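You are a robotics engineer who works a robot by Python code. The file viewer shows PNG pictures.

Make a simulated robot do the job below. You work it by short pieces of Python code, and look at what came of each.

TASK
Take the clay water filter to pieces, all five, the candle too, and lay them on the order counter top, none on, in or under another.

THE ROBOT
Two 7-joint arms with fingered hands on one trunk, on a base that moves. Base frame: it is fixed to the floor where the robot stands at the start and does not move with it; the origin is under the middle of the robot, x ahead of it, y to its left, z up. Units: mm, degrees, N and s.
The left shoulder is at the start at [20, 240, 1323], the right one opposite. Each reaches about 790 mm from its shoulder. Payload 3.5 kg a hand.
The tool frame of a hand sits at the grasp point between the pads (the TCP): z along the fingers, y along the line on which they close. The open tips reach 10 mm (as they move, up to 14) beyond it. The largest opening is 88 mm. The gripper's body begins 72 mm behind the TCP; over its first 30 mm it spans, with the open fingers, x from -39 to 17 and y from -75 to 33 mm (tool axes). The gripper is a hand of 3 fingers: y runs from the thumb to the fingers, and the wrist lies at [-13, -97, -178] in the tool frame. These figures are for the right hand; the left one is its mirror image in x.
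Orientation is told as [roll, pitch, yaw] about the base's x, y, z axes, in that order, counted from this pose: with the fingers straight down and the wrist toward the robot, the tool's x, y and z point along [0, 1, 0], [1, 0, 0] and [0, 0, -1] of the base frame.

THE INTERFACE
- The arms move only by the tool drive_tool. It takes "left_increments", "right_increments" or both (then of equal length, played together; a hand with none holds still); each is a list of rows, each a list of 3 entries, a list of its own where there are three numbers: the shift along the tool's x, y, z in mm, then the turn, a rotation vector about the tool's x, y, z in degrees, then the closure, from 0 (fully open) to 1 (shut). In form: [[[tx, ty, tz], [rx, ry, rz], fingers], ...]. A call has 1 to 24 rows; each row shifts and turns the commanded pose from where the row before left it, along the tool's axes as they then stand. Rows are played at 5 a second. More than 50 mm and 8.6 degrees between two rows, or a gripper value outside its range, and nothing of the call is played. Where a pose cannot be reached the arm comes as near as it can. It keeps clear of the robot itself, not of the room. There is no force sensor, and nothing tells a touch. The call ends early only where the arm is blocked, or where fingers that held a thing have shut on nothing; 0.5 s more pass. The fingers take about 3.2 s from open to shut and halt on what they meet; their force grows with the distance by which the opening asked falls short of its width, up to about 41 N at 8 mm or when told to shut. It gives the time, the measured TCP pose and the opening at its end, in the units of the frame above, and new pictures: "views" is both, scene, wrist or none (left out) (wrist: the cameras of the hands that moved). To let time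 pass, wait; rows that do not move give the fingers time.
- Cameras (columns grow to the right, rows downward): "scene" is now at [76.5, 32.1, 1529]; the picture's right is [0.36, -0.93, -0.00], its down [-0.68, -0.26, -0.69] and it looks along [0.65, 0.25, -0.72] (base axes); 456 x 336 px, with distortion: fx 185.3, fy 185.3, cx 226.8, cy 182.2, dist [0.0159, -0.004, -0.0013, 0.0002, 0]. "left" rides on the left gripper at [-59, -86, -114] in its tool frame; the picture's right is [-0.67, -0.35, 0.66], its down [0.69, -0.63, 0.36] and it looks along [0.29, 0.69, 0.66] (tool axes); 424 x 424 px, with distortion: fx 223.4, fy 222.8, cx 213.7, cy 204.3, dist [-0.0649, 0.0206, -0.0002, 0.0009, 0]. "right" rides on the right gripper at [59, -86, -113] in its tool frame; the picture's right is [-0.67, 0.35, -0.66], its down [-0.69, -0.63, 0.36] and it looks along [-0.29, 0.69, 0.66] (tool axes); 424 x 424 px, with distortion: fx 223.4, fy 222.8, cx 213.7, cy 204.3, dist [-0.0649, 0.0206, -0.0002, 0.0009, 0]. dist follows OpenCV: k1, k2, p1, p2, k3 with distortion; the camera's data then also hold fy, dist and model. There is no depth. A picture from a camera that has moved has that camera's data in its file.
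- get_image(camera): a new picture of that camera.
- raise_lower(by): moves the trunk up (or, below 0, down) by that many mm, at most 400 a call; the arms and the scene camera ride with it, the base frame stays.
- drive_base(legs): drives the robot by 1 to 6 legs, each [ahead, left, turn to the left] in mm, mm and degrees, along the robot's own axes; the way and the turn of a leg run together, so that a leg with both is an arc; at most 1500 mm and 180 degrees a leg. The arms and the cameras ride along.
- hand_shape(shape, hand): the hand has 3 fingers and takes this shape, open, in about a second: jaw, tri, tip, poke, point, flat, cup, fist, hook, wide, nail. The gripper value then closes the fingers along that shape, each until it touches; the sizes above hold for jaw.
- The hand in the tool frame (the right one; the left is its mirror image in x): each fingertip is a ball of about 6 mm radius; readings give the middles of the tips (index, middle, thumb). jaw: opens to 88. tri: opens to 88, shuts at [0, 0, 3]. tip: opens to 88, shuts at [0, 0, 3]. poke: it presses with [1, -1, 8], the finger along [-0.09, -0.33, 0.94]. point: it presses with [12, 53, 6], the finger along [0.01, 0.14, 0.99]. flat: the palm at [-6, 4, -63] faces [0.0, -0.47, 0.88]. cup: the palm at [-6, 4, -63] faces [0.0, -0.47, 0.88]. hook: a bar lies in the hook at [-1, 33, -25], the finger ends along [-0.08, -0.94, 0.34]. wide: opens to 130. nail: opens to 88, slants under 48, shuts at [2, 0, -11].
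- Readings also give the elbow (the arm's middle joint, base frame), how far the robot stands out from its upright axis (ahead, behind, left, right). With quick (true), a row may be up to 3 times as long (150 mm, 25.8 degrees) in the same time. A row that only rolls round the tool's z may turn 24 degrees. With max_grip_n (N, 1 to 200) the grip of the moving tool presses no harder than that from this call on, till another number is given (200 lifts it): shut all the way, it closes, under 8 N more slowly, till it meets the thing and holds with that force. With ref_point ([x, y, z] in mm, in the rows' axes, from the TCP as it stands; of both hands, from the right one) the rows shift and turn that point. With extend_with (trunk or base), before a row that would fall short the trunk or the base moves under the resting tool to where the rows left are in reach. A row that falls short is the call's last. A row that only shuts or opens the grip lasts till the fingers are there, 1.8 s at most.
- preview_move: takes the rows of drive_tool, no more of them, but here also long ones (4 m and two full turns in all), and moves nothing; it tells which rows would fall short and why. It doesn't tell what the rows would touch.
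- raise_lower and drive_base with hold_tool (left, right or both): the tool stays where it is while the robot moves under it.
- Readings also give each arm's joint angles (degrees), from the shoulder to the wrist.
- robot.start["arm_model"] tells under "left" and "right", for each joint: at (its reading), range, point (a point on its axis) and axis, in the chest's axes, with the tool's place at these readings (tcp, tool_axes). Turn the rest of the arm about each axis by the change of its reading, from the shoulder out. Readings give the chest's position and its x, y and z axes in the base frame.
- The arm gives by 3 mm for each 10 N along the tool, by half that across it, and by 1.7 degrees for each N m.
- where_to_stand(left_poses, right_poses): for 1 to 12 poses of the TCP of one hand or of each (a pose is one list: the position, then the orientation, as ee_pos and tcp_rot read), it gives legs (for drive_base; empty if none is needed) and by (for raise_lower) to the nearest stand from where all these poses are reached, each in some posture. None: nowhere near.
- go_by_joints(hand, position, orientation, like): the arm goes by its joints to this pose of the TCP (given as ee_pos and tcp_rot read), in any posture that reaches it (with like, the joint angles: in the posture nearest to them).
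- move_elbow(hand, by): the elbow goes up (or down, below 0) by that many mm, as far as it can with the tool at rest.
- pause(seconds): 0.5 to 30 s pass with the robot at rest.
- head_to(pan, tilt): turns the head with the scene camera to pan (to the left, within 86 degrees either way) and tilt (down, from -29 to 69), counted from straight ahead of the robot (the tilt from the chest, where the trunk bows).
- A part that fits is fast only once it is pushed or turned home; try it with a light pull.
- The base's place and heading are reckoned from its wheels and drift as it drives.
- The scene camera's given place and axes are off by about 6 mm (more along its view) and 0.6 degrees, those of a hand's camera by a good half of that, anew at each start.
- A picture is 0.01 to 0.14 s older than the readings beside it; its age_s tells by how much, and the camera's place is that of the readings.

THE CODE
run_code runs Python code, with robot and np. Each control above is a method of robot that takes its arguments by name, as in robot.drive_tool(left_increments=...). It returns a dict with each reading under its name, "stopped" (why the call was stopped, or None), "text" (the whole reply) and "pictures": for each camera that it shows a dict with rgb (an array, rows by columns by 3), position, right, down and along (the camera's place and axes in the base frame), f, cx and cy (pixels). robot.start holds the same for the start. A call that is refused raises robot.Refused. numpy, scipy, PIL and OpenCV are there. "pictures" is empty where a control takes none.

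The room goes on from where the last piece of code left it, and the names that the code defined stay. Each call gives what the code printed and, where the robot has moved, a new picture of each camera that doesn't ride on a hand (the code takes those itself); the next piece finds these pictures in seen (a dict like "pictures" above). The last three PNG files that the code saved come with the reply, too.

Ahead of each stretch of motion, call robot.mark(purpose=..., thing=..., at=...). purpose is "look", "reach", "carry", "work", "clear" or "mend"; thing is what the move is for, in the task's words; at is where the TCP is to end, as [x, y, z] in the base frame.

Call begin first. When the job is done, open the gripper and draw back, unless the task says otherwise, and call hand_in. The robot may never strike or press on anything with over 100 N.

Request:
begin()

```text
The code runs in /workdir/runs/start0.
time: 0.0
left_ee_pos: [349.7, 393.4, 1421.6]
left_tcp_rot: [-0.1, 0.0, 0.0]
left_finger_gap: 87.4
left_shape: jaw
left_fingertips: [[-4.2, 48.8, 2.1], [9.4, 50.3, 3.1], [0.0, -49.0, 0.9]]
left_joint angles: [19.5, 110.7, 21.8, 106.4, 140.1, -105.6, 61.6]
left_elbow: [38.0, 515.6, 1444.8]
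right_ee_pos: [343.5, -25.2, 1426.5]
right_tcp_rot: [0.1, 0.1, 0.1]
right_finger_gap: 87.5
right_shape: jaw
right_fingertips: [[4.7, 48.6, 2.8], [-9.0, 50.1, 3.3], [-0.1, -50.0, 1.3]]
right_joint angles: [132.6, 52.9, -75.5, 110.2, -114.1, 111.3, -129.0]
right_elbow: [216.3, -320.4, 1568.2]
trunk travel left (down, up): [-395.0, 60.0]
robot x, y, heading: [0.4, -2.5, 0.1]
stands out: [414.0, 230.0, 590.0, 375.0]
chest position: [-26.0, 1.9, 1321.6]
chest axes: [[0.9999, 0.0, -0.0118], [0.0, 1.0, -0.0013], [0.0118, 0.0013, 0.9999]]
head pan, tilt: [20.8, 45.6]
at 0 s; pictures: scene
```

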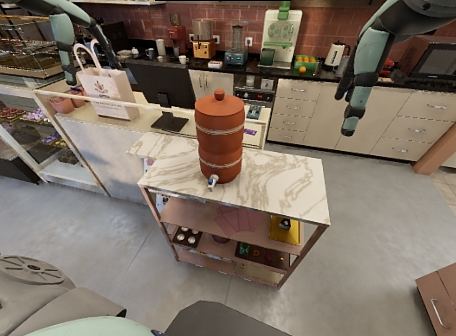

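```python
from PIL import Image
import cv2, json
print(robot.start.keys())
print(robot.start['text'])
print(robot.start['arm_model'])
def save(p,name,s=3,crop=None):
    im=Image.fromarray(np.asarray(p['rgb']).astype(np.uint8))
    if crop: im=im.crop(crop)
    im=im.resize((im.width*s,im.height*s),Image.LANCZOS); im.save(name)
P={}
for c in ['scene','left','right']:
    r=robot.get_image(camera=c)
    P[c]=r['pictures'][c]
    print({k:v for k,v in P[c].items() if k!='rgb'})
    save(P[c],c+'.png',3 if c=='scene' else 2)
```

```text
dict_keys(['stopped', 'text', 'time', 'left_ee_pos', 'left_tcp_rot', 'left_finger_gap', 'left_shape', 'left_fingertips', 'left_joint angles', 'left_elbow', 'right_ee_pos', 'right_tcp_rot', 'right_finger_gap', 'right_shape', 'right_fingertips', 'right_joint angles', 'right_elbow', 'trunk travel left (down, up)', 'robot x, y, heading', 'stands out', 'chest position', 'chest axes', 'head pan, tilt', 'pictures', 'arm_model'])
time: 0.0
left_ee_pos: [349.7, 393.4, 1421.6]
left_tcp_rot: [-0.1, 0.0, 0.0]
left_finger_gap: 87.4
left_shape: jaw
left_fingertips: [[-4.2, 48.8, 2.1], [9.4, 50.3, 3.1], [0.0, -49.0, 0.9]]
left_joint angles: [19.5, 110.7, 21.8, 106.4, 140.1, -105.6, 61.6]
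left_elbow: [38.0, 515.6, 1444.8]
right_ee_pos: [343.5, -25.2, 1426.5]
right_tcp_rot: [0.1, 0.1, 0.1]
right_finger_gap: 87.5
right_shape: jaw
right_fingertips: [[4.7, 48.6, 2.8], [-9.0, 50.1, 3.3], [-0.1, -50.0, 1.3]]
right_joint angles: [132.6, 52.9, -75.5, 110.2, -114.1, 111.3, -129.0]
right_elbow: [216.3, -320.4, 1568.2]
trunk travel left (down, up): [-395.0, 60.0]
robot x, y, heading: [0.4, -2.5, 0.1]
stands out: [414.0, 230.0, 590.0, 375.0]
chest position: [-26.0, 1.9, 1321.6]
chest axes: [[0.9999, 0.0, -0.0118], [0.0, 1.0, -0.0013], [0.0118, 0.0013, 0.9999]]
head pan, tilt: [20.8, 45.6]
{'left': {'at': [19.54, 110.71, 21.78, 106.42, 140.13, -105.61, 61.6], 'range': [[-66.0, 170.0], [-23.0, 147.0], [-147.0, 147.0], [2.0, 144.0], [-164.0, 164.0], [-164.0, 164.0], [-172.0, 172.0]], 'point': [[38.5, 171.3, 1.4], [45.2, 238.4, 2.6], [43.3, 322.9, 34.3], [60.5, 513.9, 126.4], [132.5, 494.8, 186.9], [273.6, 402.9, 283.9], [307.2, 402.9, 240.4]], 'axis': [[0.0003, -0.955, -0.2967], [0.9421, -0.0992, 0.3204], [0.0209, -0.936, -0.3514], [0.6604, 0.2768, -0.6981], [-0.726, 0.4731, -0.4992], [-0.9086, -0.4116, -0.0706], [-0.6115, -0.0011, 0.7913]], 'slides': [False, False, False, False, False, False, False], 'tcp': [372.6, 390.4, 107.3], 'tool_axes': [[0.0002, 1.0, 0.0016], [0.9999, -0.0002, 0.0121], [0.0121, 0.0016, -0.9999]]}, 'right': {'at': [132.59, 52.94, -75.54, 110.25, -114.07, 111.3, -129.04], 'range': [[-66.0, 170.0], [-23.0, 147.0], [-147.0, 147.0], [2.0, 144.0], [-164.0, 164.0], [-164.0, 164.0], [-172.0, 172.0]], 'point': [[38.5, -174.7, 1.0], [53.1, -232.3, 32.8], [107.0, -268.1, 95.8], [240.0, -325.2, 251.8], [260.9, -235.5, 278.4], [265.9, -41.4, 288.1], [299.4, -41.3, 244.5]], 'axis': [[-0.0003, -0.9557, 0.2943], [0.6775, -0.2167, -0.7029], [0.5968, -0.3967, 0.6975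], [-0.7634, -0.0129, 0.6458], [0.0255, 0.9984, 0.05], [-0.228, 0.5471, -0.8054], [0.61, 0.0018, -0.7924]], 'slides': [False, False, False, False, False, False, False], 'tcp': [364.6, -28.3, 111.3], 'tool_axes': [[-0.0002, 1.0, 0.0022], [1.0, 0.0002, 0.0103], [0.0103, 0.0022, -1.0]]}}
{'position': array([  76.5,   32.1, 1529. ]), 'right': array([ 0.3558, -0.9346, -0.003 ]), 'down': array([-0.676 , -0.2552, -0.6913]), 'along': array([ 0.6453,  0.248 , -0.7226]), 'f': 185.3, 'cx': 226.8, 'cy': 182.2, 'fy': 185.3, 'dist': array([ 0.0159, -0.004 , -0.0013,  0.0002,  0.    ]), 'model': 'radial', 'age_s': 0.098}
{'position': array([ 264.8,  334.4, 1536.6]), 'right': array([-0.3483, -0.6703, -0.6552]), 'down': array([-0.6305,  0.6848, -0.3654]), 'along': array([ 0.6936,  0.2859, -0.6611]), 'f': 223.4, 'cx': 213.7, 'cy': 204.3, 'fy': 222.8, 'dist': array([-0.0649,  0.0206, -0.0002,  0.0009,  0.    ]), 'model': 'radial', 'age_s': 0.093}
{'position': array([ 256.8,   34.4, 1540.4]), 'right': array([ 0.3494, -0.6695,  0.6556]), 'down': array([-0.6299, -0.6858, -0.3646]), 'along': array([ 0.6936, -0.2856, -0.6613]), 'f': 223.4, 'cx': 213.7, 'cy': 204.3, 'fy': 222.8, 'dist': array([-0.0649,  0.0206, -0.0002,  0.0009,  0.    ]), 'model': 'radial', 'age_s': 0.092}
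at 0 s; pictures: scene.png, left.png, right.png
```

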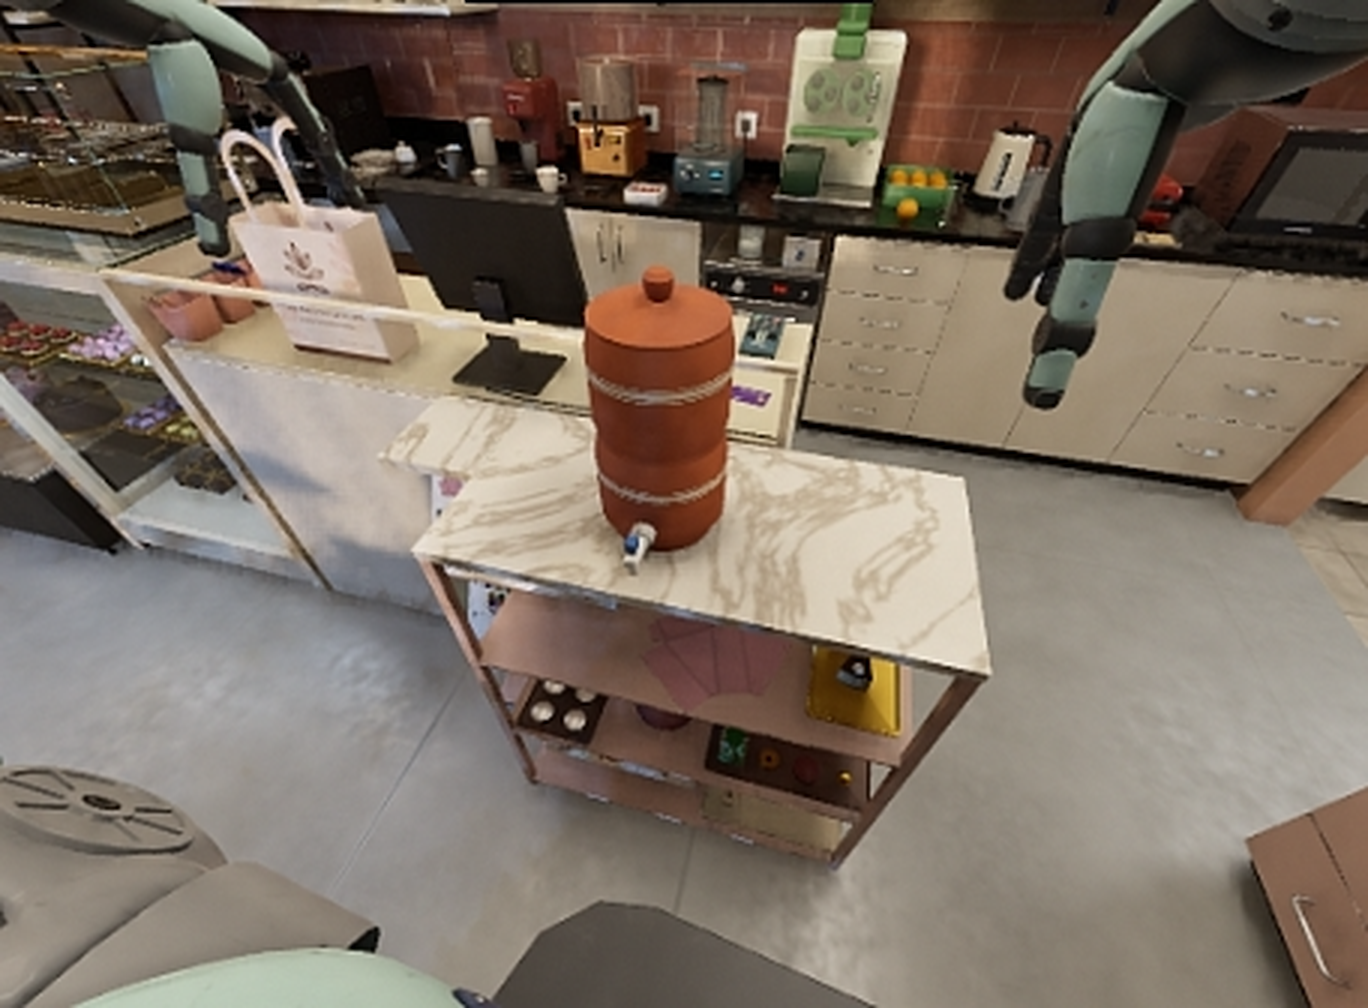

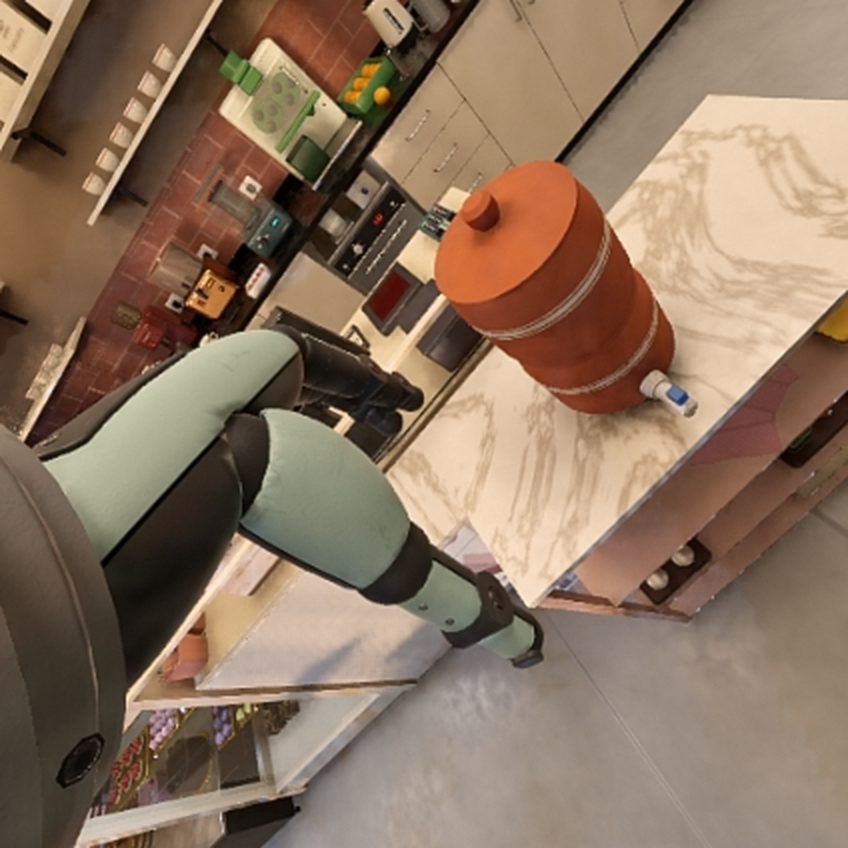

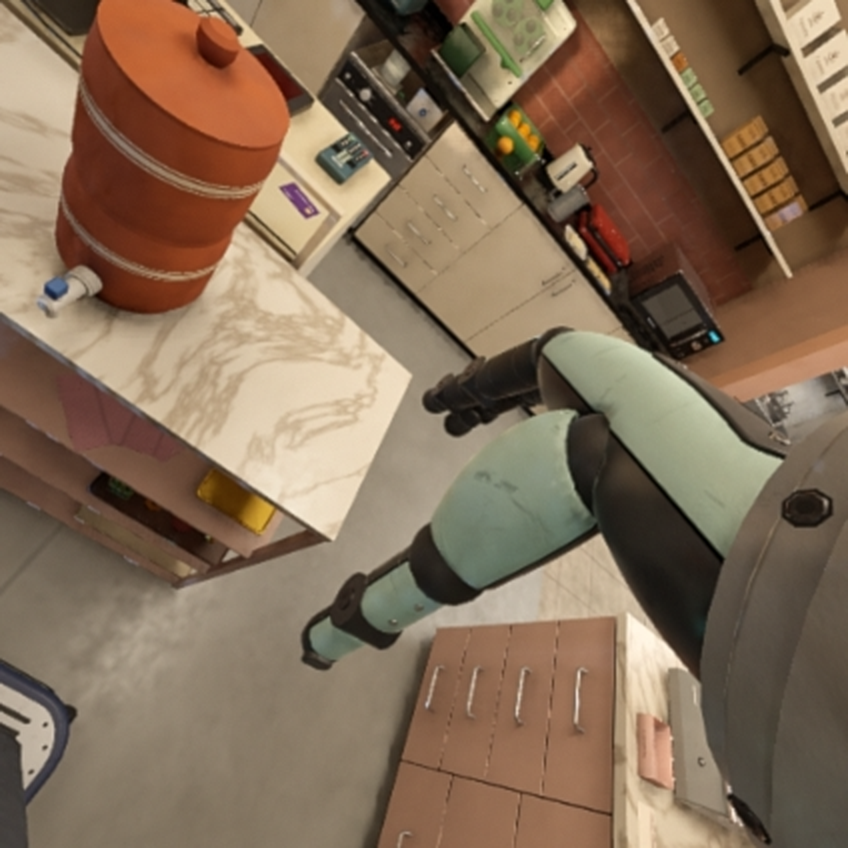

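```python
from scipy.spatial.transform import Rotation as Rot
def ray(p,u,v):
    K=np.array([[p['f'],0,p['cx']],[0,p.get('fy',p['f']),p['cy']],[0,0,1.]])
    x=cv2.undistortPointsIter(np.array([[[u,v]]],float),K,np.array(p['dist'],float),None,None,(3,100,1e-9))[0,0]
    d=x[0]*np.array(p['right'])+x[1]*np.array(p['down'])+np.array(p['along'])
    return np.array(p['position'],float),d/np.linalg.norm(d)
def proj(p,X):
    X=np.atleast_2d(np.array(X,float))-np.array(p['position'])
    Xc=np.stack([X@p['right'],X@p['down'],X@p['along']],1)
    K=np.array([[p['f'],0,p['cx']],[0,p.get('fy',p['f']),p['cy']],[0,0,1.]])
    return cv2.projectPoints(Xc,np.zeros(3),np.zeros(3),K,np.array(p['dist'],float))[0][:,0]
def tri(*obs):
    A=np.zeros((3,3));b=np.zeros(3);R=[]
    for p,u,v in obs:
        o,d=ray(p,u,v);M=np.eye(3)-np.outer(d,d);A+=M;b+=M@o;R.append((o,M))
    X=np.linalg.solve(A,b)
    return X.round(1),[round(float(np.linalg.norm(M@(X-o))),1) for o,M in R]
def onz(p,u,v,z):
    o,d=ray(p,u,v);return (o+d*(z-o[2])/d[2]).round(1)
from PIL import ImageDraw
def zoom(p,name,box,s=6,pts=None,grid=10):
    im=Image.fromarray(np.asarray(p['rgb']).astype(np.uint8)).crop(box)
    im=im.resize((im.width*s,im.height*s),Image.BICUBIC)
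    d=ImageDraw.Draw(im)
    if grid:
        for u in range((box[0]//grid+1)*grid,box[2],grid):
            x=(u-box[0]+.5)*s; d.line([x,0,x,6],fill='yellow'); 
            if u%(2*grid)==0: d.text((x-8,7),str(u),fill='cyan')
        for v in range((box[1]//grid+1)*grid,box[3],grid):
            y=(v-box[1]+.5)*s; d.line([0,y,6,y],fill='yellow'); 
            if v%(2*grid)==0: d.text((8,y-5),str(v),fill='cyan')
    if pts is not None:
        for u,v in proj(p,pts):
            x=(u-box[0]+.5)*s;y=(v-box[1]+.5)*s
            d.ellipse([x-1.2,y-1.2,x+1.2,y+1.2],fill='lime')
    im.save(name)
P0=dict(P)
zoom(P['scene'],'a.png',(110,70,350,240),5)
zoom(P['left'],'b.png',(190,60,380,230),6)
zoom(P['right'],'c.png',(0,0,180,180),6)
S=lambda u,v:(P0['scene'],(u+.5)/3-.5,(v+.5)/3-.5)
L=lambda u,v:(P0['left'],(u+.5)/2-.5,(v+.5)/2-.5)
R_=lambda u,v:(P0['right'],(u+.5)/2-.5,(v+.5)/2-.5)
print('knob top',tri(S(657,272),L(477,205),R_(220,33)))
print('far right',tri(S(965,477),L(708,95),R_(411,376)))
print('near right',tri(S(991,672),R_(333,539)))
print('near left',tri(S(412,549),L(529,607)))
print('tap',tri(S(632,545),L(677,396),R_(56,288)))
```

```text
knob top (array([ 676.2,  287.9, 1289.1]), [3.3, 2.2, 5.0])
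far right (array([ 961.5, -161.5,  911.4]), [4.9, 7.9, 9.0])
near right (array([ 545. , -191.8,  934.9]), [2.6, 2.6])
near left (array([467.3, 608.3, 931.9]), [1.7, 1.7])
tap (array([533.4, 274.4, 996.9]), [3.4, 3.0, 3.8])
at 0 s; pictures: a.png, b.png, c.png
```

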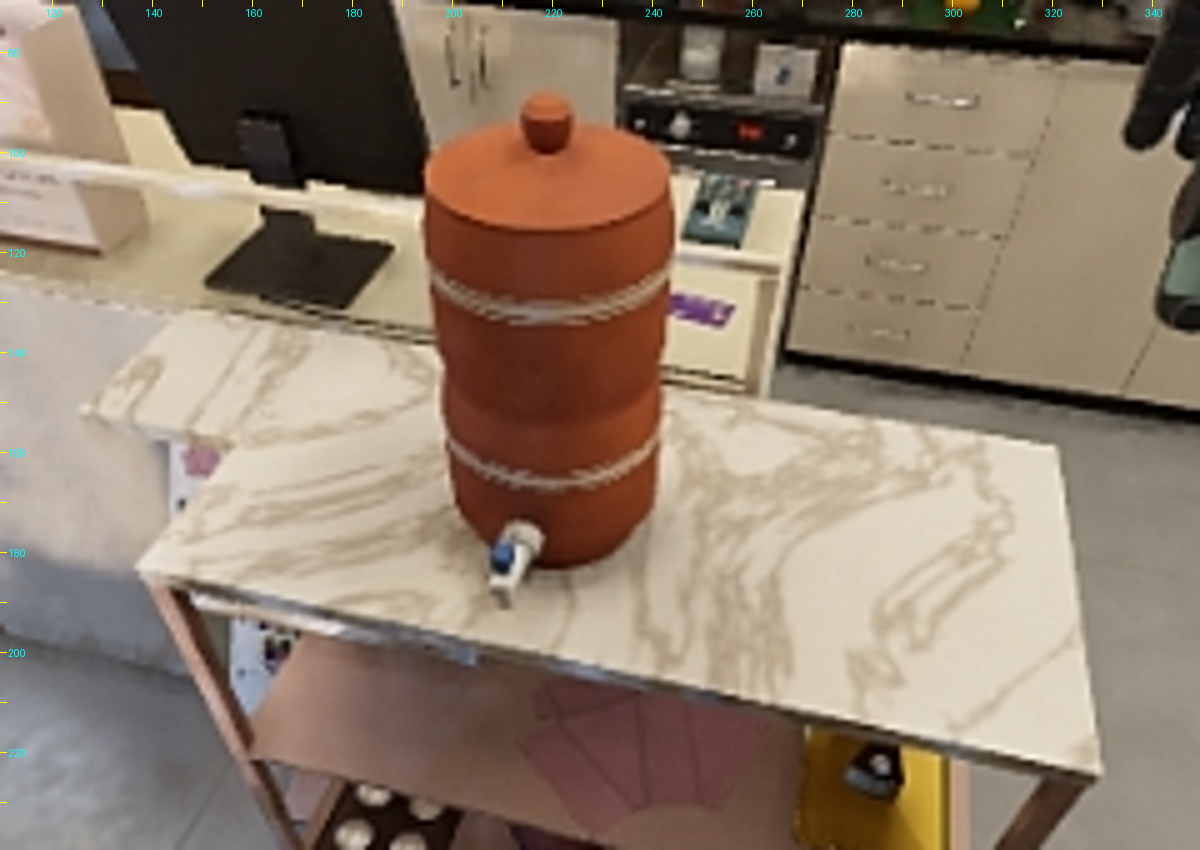

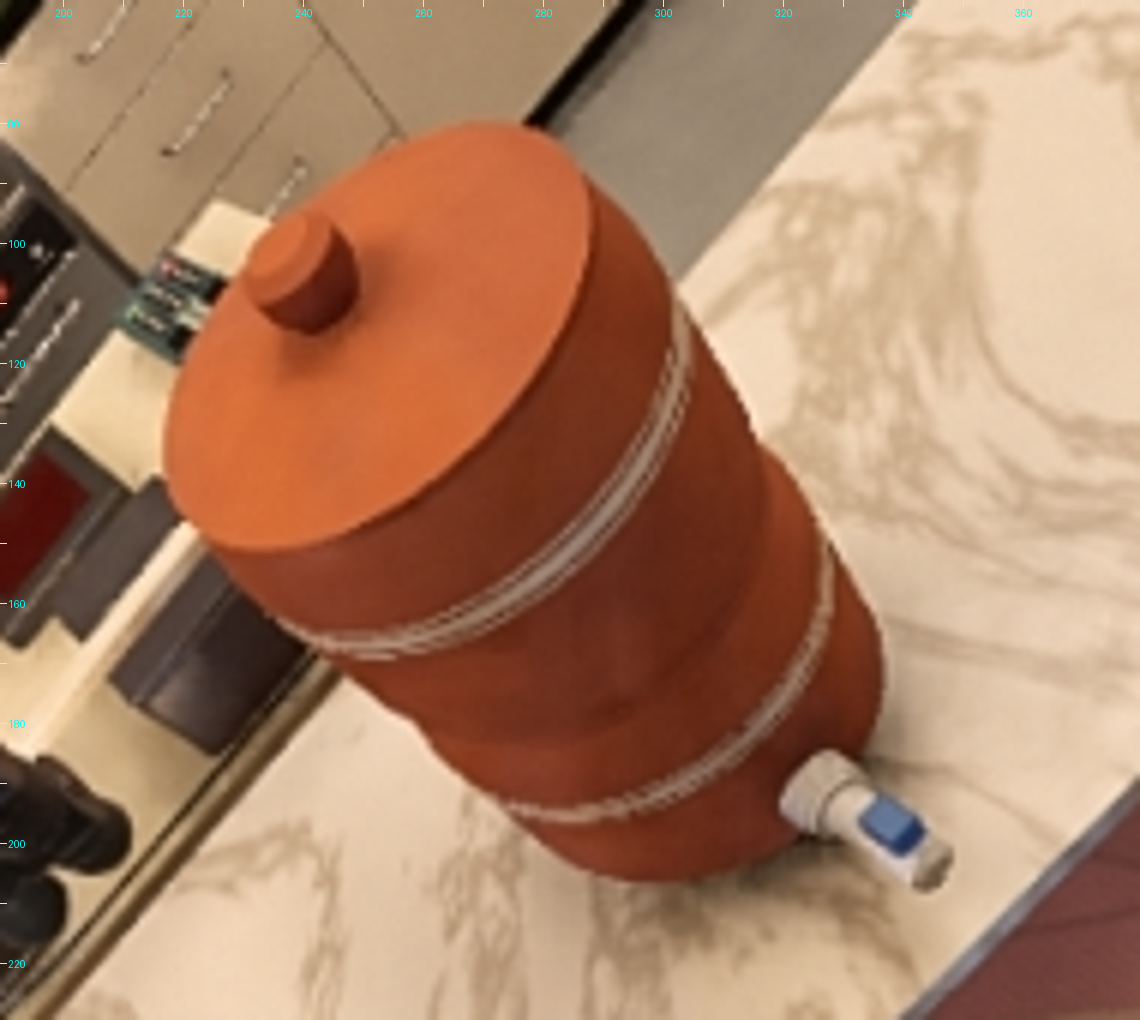

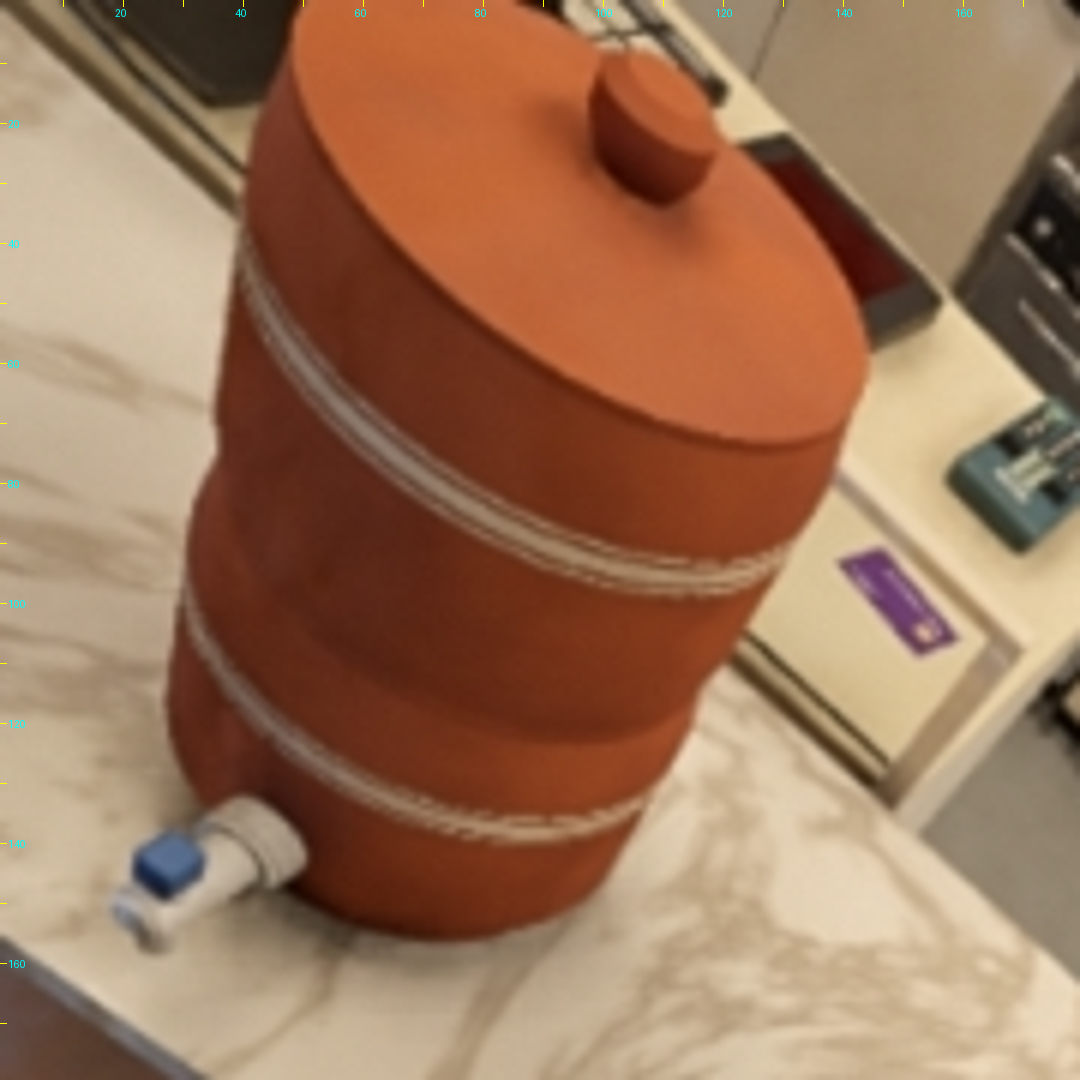

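```python
from scipy.optimize import least_squares
def zp(pts,box,s): return [((x)/s+box[0]-.5,(y)/s+box[1]-.5) for x,y in pts]
def circ(c,r,n=360):
    a=np.linspace(0,2*np.pi,n,endpoint=False);return np.stack([c[0]+r*np.cos(a),c[1]+r*np.sin(a),0*a+c[2]],1)
def dcurve(Q,pts):
    out=[]
    A=Q;B=np.roll(Q,-1,0);AB=B-A
    for q in pts:
        t=np.clip(((q-A)*AB).sum(1)/(AB*AB).sum(1),0,1);D=q-(A+AB*t[:,None]);n=np.linalg.norm(D,axis=1);i=n.argmin()
        out.append(n[i]*np.sign(AB[i,0]*D[i,1]-AB[i,1]*D[i,0]))
    return out
def fitc(obs,x0,fix={}):
    free=[i for i in range(4) if i not in fix]
    def full(x):
        y=np.zeros(4)
        y[free]=x
        for k,v in fix.items(): y[k]=v
        return y
    def res(x):
        x=full(x);o=[]
        for p,pts in obs: o+=dcurve(proj(p,circ(x[:3],x[3])),np.array(pts))
        return o
    r=least_squares(res,np.array(x0,float)[free]);return full(r.x).round(1),np.sqrt(np.mean(r.fun**2)).round(2)
sa=lambda pts:(P0['scene'],zp(pts,(110,70),5))
lb=lambda pts:(P0['left'],zp(pts,(190,60),6))
rc=lambda pts:(P0['right'],zp(pts,(0,0),6))
lid=[sa([(424,178),(440,207),(480,222),(545,230),(610,222),(655,203),(671,175),(650,145),(600,127),(480,132),(440,155)]),
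lb([(165,450),(175,505),(215,542),(280,549),(370,519),(470,445),(550,335),(590,230),(580,170),(540,130),(480,121),(400,143),(330,192),(200,335)]),
rc([(293,50),(320,145),(400,250),(520,345),(650,410),(770,440),(840,425),(868,365),(845,280),(790,210),(735,155),(550,25)])]
print('lid',fitc(lid,[676,288,1240,85]),fitc(lid[1:],[676,288,1240,85]))
st=[sa([(435,278),(480,303),(545,314),(610,303),(665,272)]),lb([(310,636),(380,645),(470,618),(570,543),(640,460),(680,365)]),rc([(248,270),(320,380),(430,480),(560,555),(690,583),(770,565)])]
print('stripe up',fitc(st,[676,288,1180,90]))
jn=[sa([(470,400),(550,423),(630,403)]),lb([(460,738),(550,742),(660,690),(740,595),(768,500)]),rc([(230,520),(300,618),(420,700),(570,742),(660,727)])]
print('joint',fitc(jn,[676,288,1080,80]))
s2=[sa([(455,447),(500,475),(550,483),(610,472),(655,443)]),lb([(510,808),(580,814),(690,776),(780,700),(825,600)]),rc([(190,610),(250,705),(370,795),(520,832),(620,813)])]
print('stripe lo',fitc(s2,[676,288,1020,90]))
bt=[sa([(570,567),(610,553),(640,522)]),lb([(600,868),(670,883),(740,872),(865,750)]),rc([(330,910),(400,935),(480,938),(560,915)])]
print('bottom',fitc(bt,[676,288,935,80],{0:676,1:288}))
kn=[sa([(522,106),(547,117),(572,107),(547,93)]),lb([(248,278),(275,293),(320,262),(334,228),(312,211),(270,232)]),rc([(598,80),(640,135),(695,157),(717,135),(680,75),(625,48)])]
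print('knob',fitc(kn,[676,288,1285,16]))
for z in (920,930):
  print(z,[onz(*S(u,v),z) for u,v in [(965,477),(991,672),(412,549),(470,476),(378,457),(437,399)]])
  print([onz(*L(u,v),z) for u,v in [(708,95),(529,607),(467,515)]],[onz(*R_(u,v),z) for u,v in [(411,376),(333,539)]])
```

```text
lid (array([ 681.8,  288.3, 1243.8,   87.7]), np.float64(1.55)) (array([ 683.1,  288. , 1243. ,   87.9]), np.float64(1.78))
stripe up (array([ 683.8,  287.6, 1185.7,   94.5]), np.float64(1.51))
joint (array([ 683.8,  287.4, 1085.8,   89.2]), np.float64(1.38))
stripe lo (array([ 683.5,  288.8, 1032.1,   96.1]), np.float64(1.24))
bottom (array([676. , 288. , 935. ,  86.4]), np.float64(1.23))
knob (array([ 677. ,  286.2, 1285.9,   18.5]), np.float64(1.96))
920 [array([ 947.7, -153.8,  920. ]), array([ 555.9, -194.5,  920. ]), array([473.6, 620.6, 920. ]), array([651.1, 643.5, 920. ]), array([637.8, 828.9, 920. ]), array([834.7, 853.5, 920. ])]
[array([ 963.6, -158.5,  920. ]), array([472.8, 612.9, 920. ]), array([657. , 633.2, 920. ])] [array([ 941.4, -162.6,  920. ]), array([ 552.6, -200.2,  920. ])]
930 [array([ 933.4, -150.7,  930. ]), array([ 548.1, -190.8,  930. ]), array([467.1, 610.9, 930. ]), array([641.6, 633.4, 930. ]), array([628.5, 815.8, 930. ]), array([822.2, 840. , 930. ])]
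[array([ 952.2, -150.5,  930. ]), array([469.4, 608.3, 930. ]), array([650.6, 628.3, 930. ])] [array([ 930.3, -159.5,  930. ]), array([ 547.8, -196.4,  930. ])]
at 0 s; pictures: none, as the robot has not moved
```

```python
for z in (100,200,300,400,600): print(z,onz(*S(605,902),z),onz(*S(665,908),z),onz(*S(540,930),z),onz(*S(860,1005),z),onz(*R_(72,712),z),onz(*R_(0,662),z),onz(*R_(0,828),z))
R0=np.array([[0,1,0],[1,0,0],[0,0,-1.]]).T
def RofRPY(rpy): return Rot.from_euler('xyz',rpy,degrees=True).as_matrix()@R0
def RPYof(R): return Rot.from_matrix(R@R0.T).as_euler('xyz',degrees=True)
AM=robot.start['arm_model']
def fk(h,q,pts=False):
    m=AM[h];R=np.eye(3);t=np.zeros(3);J=[]
    for i in range(7):
        a=np.array(m['axis'][i]);a=a/np.linalg.norm(a);p=np.array(m['point'][i])
        J.append(R@p+t)
        Ri=Rot.from_rotvec(a*np.radians(q[i]-m['at'][i])).as_matrix()
        t=R@(p-Ri@p)+t;R=R@Ri
    out=(R@np.array(m['tcp'])+t,R@np.array(m['tool_axes']).T)
    return out+(J,) if pts else out
th=np.radians(5.6);U=np.array([np.cos(th),np.sin(th),0]);V=np.array([-np.sin(th),np.cos(th),0]);Z=np.array([0,0,1.])
C=np.array([680,288,0.])
def T(u,v,z): return C+u*U+v*V+z*Z
lp=[list(T(0,0,1275))+[0,0,-30],list(T(0,0,1330))+[0,0,-30],list(T(40,215,970))+[0,0,0],list(T(0,82,1225))+[0,0,-84],list(T(0,82,1300))+[0,0,-84],list(T(0,82-250,1075))+[0,0,-84]]
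rp=[list(T(0,0,1190))+[0,0,45],list(T(0,0,1380))+[0,0,45],list(T(0,-82,1225))+[0,0,96],list(T(0,-82,1300))+[0,0,96],list(T(0,-82-250,1075))+[0,0,96]]
print(robot.where_to_stand(left_poses=[[float(x) for x in p] for p in lp],right_poses=[[float(x) for x in p] for p in rp]))
```

```text
100 [282.1 295.2 100. ] [318.6 167.3 100. ] [186.8 402.4 100. ] [ 305.1 -254.4  100. ] [ 207.1 -175.2  100. ] [221.8  16.6 100. ] [  15.2 -212.2  100. ]
200 [267.7 276.8 200. ] [301.6 157.9 200. ] [179.1 376.5 200. ] [ 289.1 -234.4  200. ] [ 210.5 -160.6  200. ] [224.3  17.9 200. ] [  31.9 -195.1  200. ]
300 [253.3 258.4 300. ] [284.7 148.4 300. ] [171.4 350.6 300. ] [ 273.1 -214.3  300. ] [ 214.  -146.1  300. ] [226.7  19.1 300. ] [  48.7 -178.   300. ]
400 [238.9 240.  400. ] [267.7 138.9 400. ] [163.7 324.7 400. ] [ 257.1 -194.3  400. ] [ 217.4 -131.5  400. ] [229.1  20.3 400. ] [  65.5 -160.9  400. ]
600 [210.2 203.1 600. ] [233.9 120.  600. ] [148.2 272.9 600. ] [ 225.1 -154.2  600. ] [ 224.3 -102.4  600. ] [234.   22.8 600. ] [  99.  -126.6  600. ]
{'stopped': None, 'text': 'legs: [[225.0, 225.0, 0.0]]\nby: 0.0', 'legs': [[225.0, 225.0, 0.0]], 'by': 0.0, 'pictures': {}}
at 0 s; pictures: scene
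```

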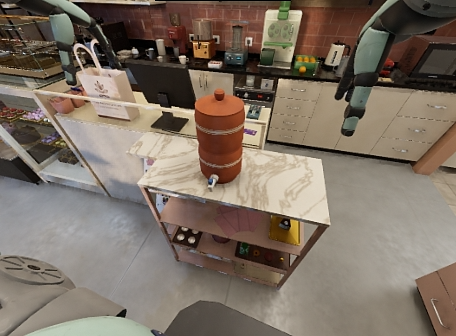

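```python
print('other counter floor line',onz(*S(330,592),0),onz(*S(120,545),0), 'leg',onz(*S(533,781),0),onz(*S(838,868),0))
st=dict(robot.start)
def upd(r,show=True):
    global st
    st.update({k:v for k,v in r.items() if k!='pictures'})
    if show:
        print('t',r.get('time'),'stopped:',r['stopped'])
        for h in ('left','right'): print(h,st[h+'_ee_pos'],st[h+'_tcp_rot'],'gap',st[h+'_finger_gap'],'q',st[h+'_joint angles'],'elb',st[h+'_elbow'])
    return r
robot.mark(purpose='reach',thing='clay water filter',at=[float(x) for x in T(-130,325,1421)])
r=upd(robot.drive_base(legs=[[209,174,5.6]]))
print(r['text'])
Pa=r['pictures']['scene']
```

```text
other counter floor line [ 800.6 1638.6    0. ] [ 699.5 2552.     0. ] leg [480.4 621.5   0. ] [ 563.4 -187.1    0. ]
t 2.5 stopped: None
left [511.6, 613.3, 1419.0] [-0.3, 0.2, 5.6] gap 87.4 q [19.5, 110.8, 21.8, 106.3, 140.3, -105.6, 61.6] elb [186.2, 703.8, 1449.9]
right [545.7, 197.0, 1425.2] [-0.2, 0.3, 5.5] gap 87.9 q [132.6, 52.9, -75.6, 110.2, -114.0, 111.3, -129.2] elb [448.3, -113.1, 1570.3]
time: 2.5
left_ee_pos: [511.6, 613.3, 1419.0]
left_tcp_rot: [-0.3, 0.2, 5.6]
left_finger_gap: 87.4
left_shape: jaw
left_fingertips: [[-4.2, 48.8, 2.1], [9.4, 50.3, 3.1], [0.0, -49.0, 0.9]]
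left_joint angles: [19.5, 110.8, 21.8, 106.3, 140.3, -105.6, 61.6]
left_elbow: [186.2, 703.8, 1449.9]
right_ee_pos: [545.7, 197.0, 1425.2]
right_tcp_rot: [-0.2, 0.3, 5.5]
right_finger_gap: 87.9
right_shape: jaw
right_fingertips: [[4.7, 48.6, 2.8], [-9.0, 50.1, 3.3], [-0.1, -50.0, 1.3]]
right_joint angles: [132.6, 52.9, -75.6, 110.2, -114.0, 111.3, -129.2]
right_elbow: [448.3, -113.1, 1570.3]
trunk travel left (down, up): [-395.0, 60.0]
robot x, y, heading: [197.4, 184.3, 5.9]
stands out: [417.0, 254.0, 592.0, 372.0]
chest position: [177.0, 186.6, 1320.8]
chest axes: [[0.9952, 0.097, -0.0136], [-0.0971, 0.9953, -0.003], [0.0133, 0.0044, 0.9999]]
head pan, tilt: [20.8, 45.6]
at 3 s; pictures: scene
```

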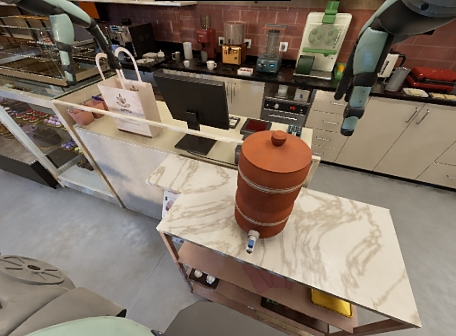

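```python
def shot(c,n=3):
    ps=[robot.get_image(camera=c)['pictures'][c] for i in range(n)]
    p=dict(ps[-1]);p['rgb']=np.mean([q['rgb'].astype(float) for q in ps],0).round().astype(np.uint8);p['cam']=c;return p
def shots(): return {c:shot(c) for c in ['scene','left','right']}
for c in P0: P0[c]['cam']=c
P1=shots()
for c in P1: print(c,P1[c]['position'],P1[c]['along'])
zoom(P1['scene'],'a.png',(210,110,340,265),7)
save(P1['left'],'b.png',2);save(P1['right'],'c.png',2)
```

```text
scene [ 275.4  227.4 1528.7] [ 0.6169  0.3081 -0.7242]
left [ 433.7  547.  1535.1] [ 0.6606  0.348  -0.6652]
right [ 453.9  247.5 1539. ] [ 0.7162 -0.2186 -0.6628]
at 3 s; pictures: a.png, b.png, c.png
```

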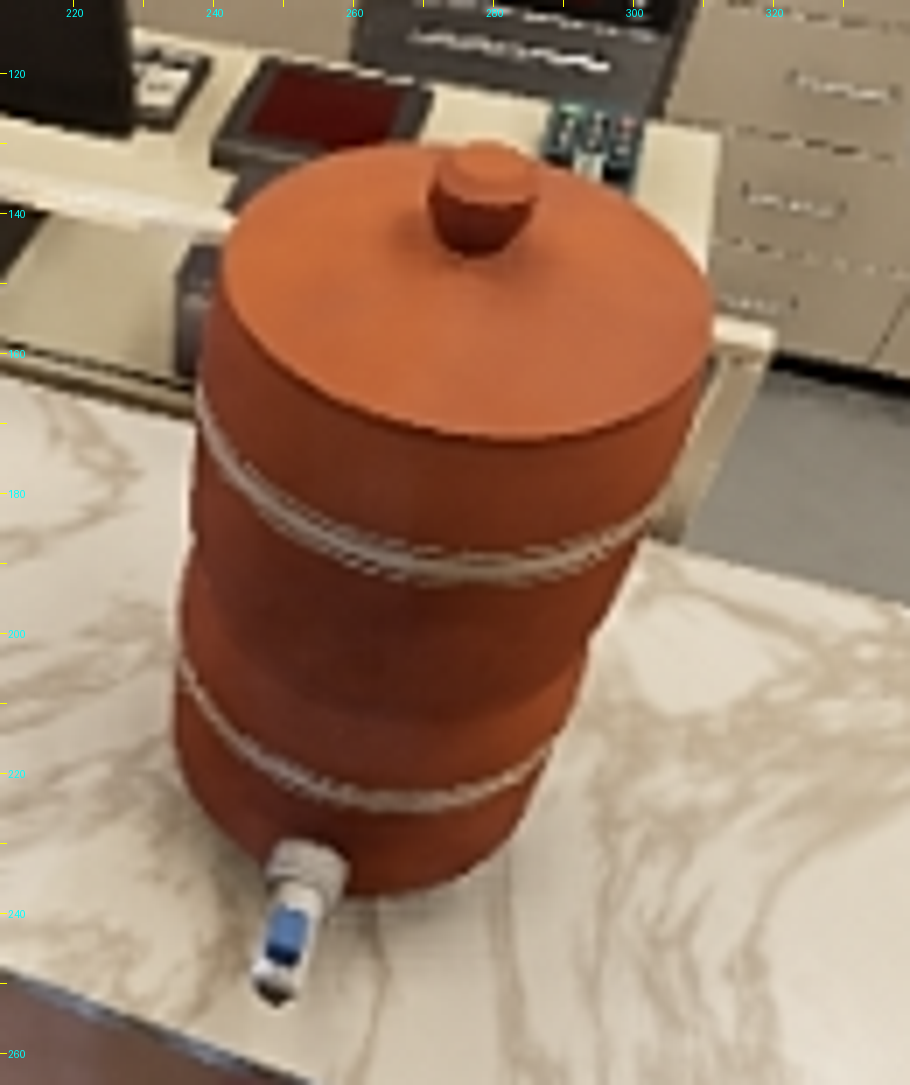

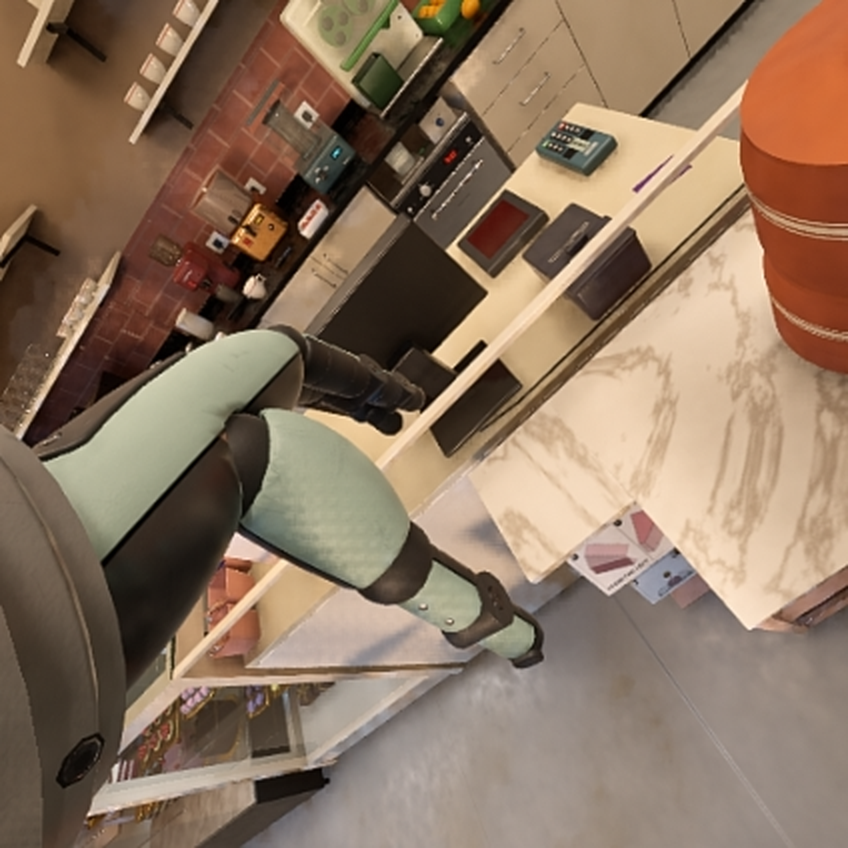

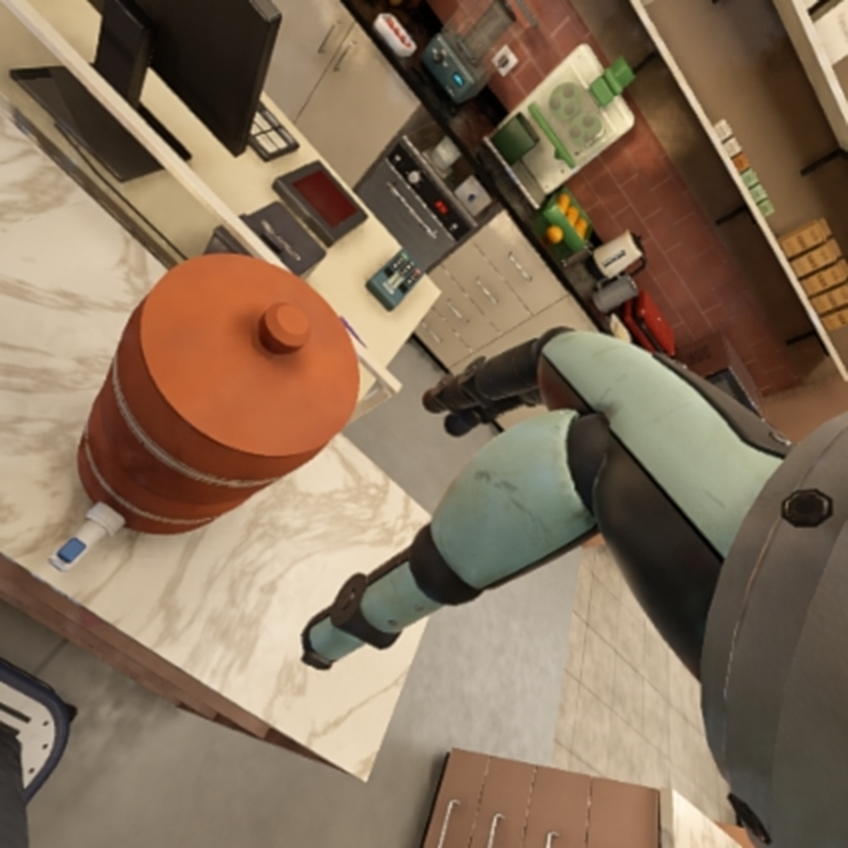

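```python
import time
def gray(p,s=2):
    g=cv2.cvtColor(np.asarray(p['rgb']).astype(np.uint8),cv2.COLOR_RGB2GRAY);return cv2.resize(g,None,fx=s,fy=s,interpolation=cv2.INTER_CUBIC)
sift=cv2.SIFT_create(contrastThreshold=0.02)
def feats(p):
    if 'ft' not in p:
        k,d=sift.detectAndCompute(gray(p),None);p['ft']=((np.array([x.pt for x in k])-0.25+.5)/2-.5,d)
    return p['ft']
def match(p,q):
    (a,da),(b,db)=feats(p),feats(q);out=[]
    for m,n in cv2.BFMatcher().knnMatch(da,db,k=2):
        if m.distance<.75*n.distance:
            X,e=tri((p,*a[m.queryIdx]),(q,*b[m.trainIdx]));d=(X-p['position'])@p['along'];d2=(X-q['position'])@q['along']
            if d>280 and d2>280 and d<6000 and e[0]/d<0.015: out.append((p,a[m.queryIdx],q,b[m.trainIdx]))
    return out
def topview(p,z,ur=(-220,260),vr=(-520,560),res=1.5):
    uu=np.arange(ur[1],ur[0],-res);vv=np.arange(vr[1],vr[0],-res)
    G=C+uu[:,None,None]*U+vv[None,:,None]*V+z*Z
    Xc=(G-p['position']);x=Xc@p['right'];y=Xc@p['down'];w=Xc@p['along'];x=x/w;y=y/w;r2=x*x+y*y;k1,k2,p1,p2,_=p['dist']
    f=1+k1*r2+k2*r2*r2;mu=(x*f+2*p1*x*y+p2*(r2+2*x*x))*p['f']+p['cx'];mv=(y*f+p1*(r2+2*y*y)+2*p2*x*y)*p['fy']+p['cy']
    mu[w<=0]=-10
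    return cv2.remap(np.asarray(p['rgb']).astype(np.uint8),mu.astype(np.float32),mv.astype(np.float32),cv2.INTER_CUBIC),G
def tmatch(p,q,z=928):
    A,G=topview(p,z);B,_=topview(q,z);out=[]
    def ok(w): return w.min()>70 and w[...,1].min()>100
    a=A[...,2].astype(np.float32);b=B[...,2].astype(np.float32);w=18;s=16
    for i in range(w+s,A.shape[0]-w-s,18):
        for j in range(w+s,A.shape[1]-w-s,18):
            u=(G[i,j]-C)@U;v=(G[i,j]-C)@V
            if not(-150<u<185 and -440<v<310): continue
            if not ok(A[i-w:i+w+1,j-w:j+w+1]) or not ok(B[i-w:i+w+1,j-w:j+w+1]): continue
            t=a[i-w:i+w+1,j-w:j+w+1]
            gy,gx=np.gradient(cv2.GaussianBlur(t,(0,0),1.5));ev=np.linalg.eigvalsh([[np.mean(gx*gx),np.mean(gx*gy)],[np.mean(gx*gy),np.mean(gy*gy)]])
            if ev[0]<1 or ev[0]<.2*ev[1]: continue
            c=cv2.matchTemplate(b[i-w-s:i+w+s+1,j-w-s:j+w+s+1],t,cv2.TM_CCOEFF_NORMED);y,x=np.unravel_index(c.argmax(),c.shape)
            if c[y,x]<.85 or min(x,y)<1 or max(x,y)>2*s-1: continue
            dy=.5*(c[y-1,x]-c[y+1,x])/(c[y-1,x]-2*c[y,x]+c[y+1,x]);dx=.5*(c[y,x-1]-c[y,x+1])/(c[y,x-1]-2*c[y,x]+c[y,x+1])
            X2=G[i,j]-1.5*(y+dy-s)*U-1.5*(x+dx-s)*V
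            out.append((p,proj(p,G[i,j])[0],q,proj(q,X2)[0]))
    return out
for c in P0: P0[c]['st']=0;P1[c]['st']=1
ims=list(P0.values())+list(P1.values());M=[];MT=[]
for i in range(6):
    for j in range(i):
        m=match(ims[i],ims[j]);t=tmatch(ims[i],ims[j]);print(i,j,len(m),len(t));M.append(m);MT.append(t)
Image.fromarray(np.vstack([topview(P1[c],928)[0] for c in P1])).save('a.png')
zoom(P1['scene'],'b.png',(320,60,390,150),10)
zoom(P1['scene'],'c.png',(50,20,140,100),10)
```

```text
1 0 141 63
2 0 128 70
2 1 83 41
3 0 324 82
3 1 408 78
3 2 93 59
4 0 63 14
4 1 257 27
4 2 26 1
4 3 124 22
5 0 56 27
5 1 124 23
5 2 143 23
5 3 107 36
5 4 52 3
at 3 s; pictures: a.png, b.png, c.png
```

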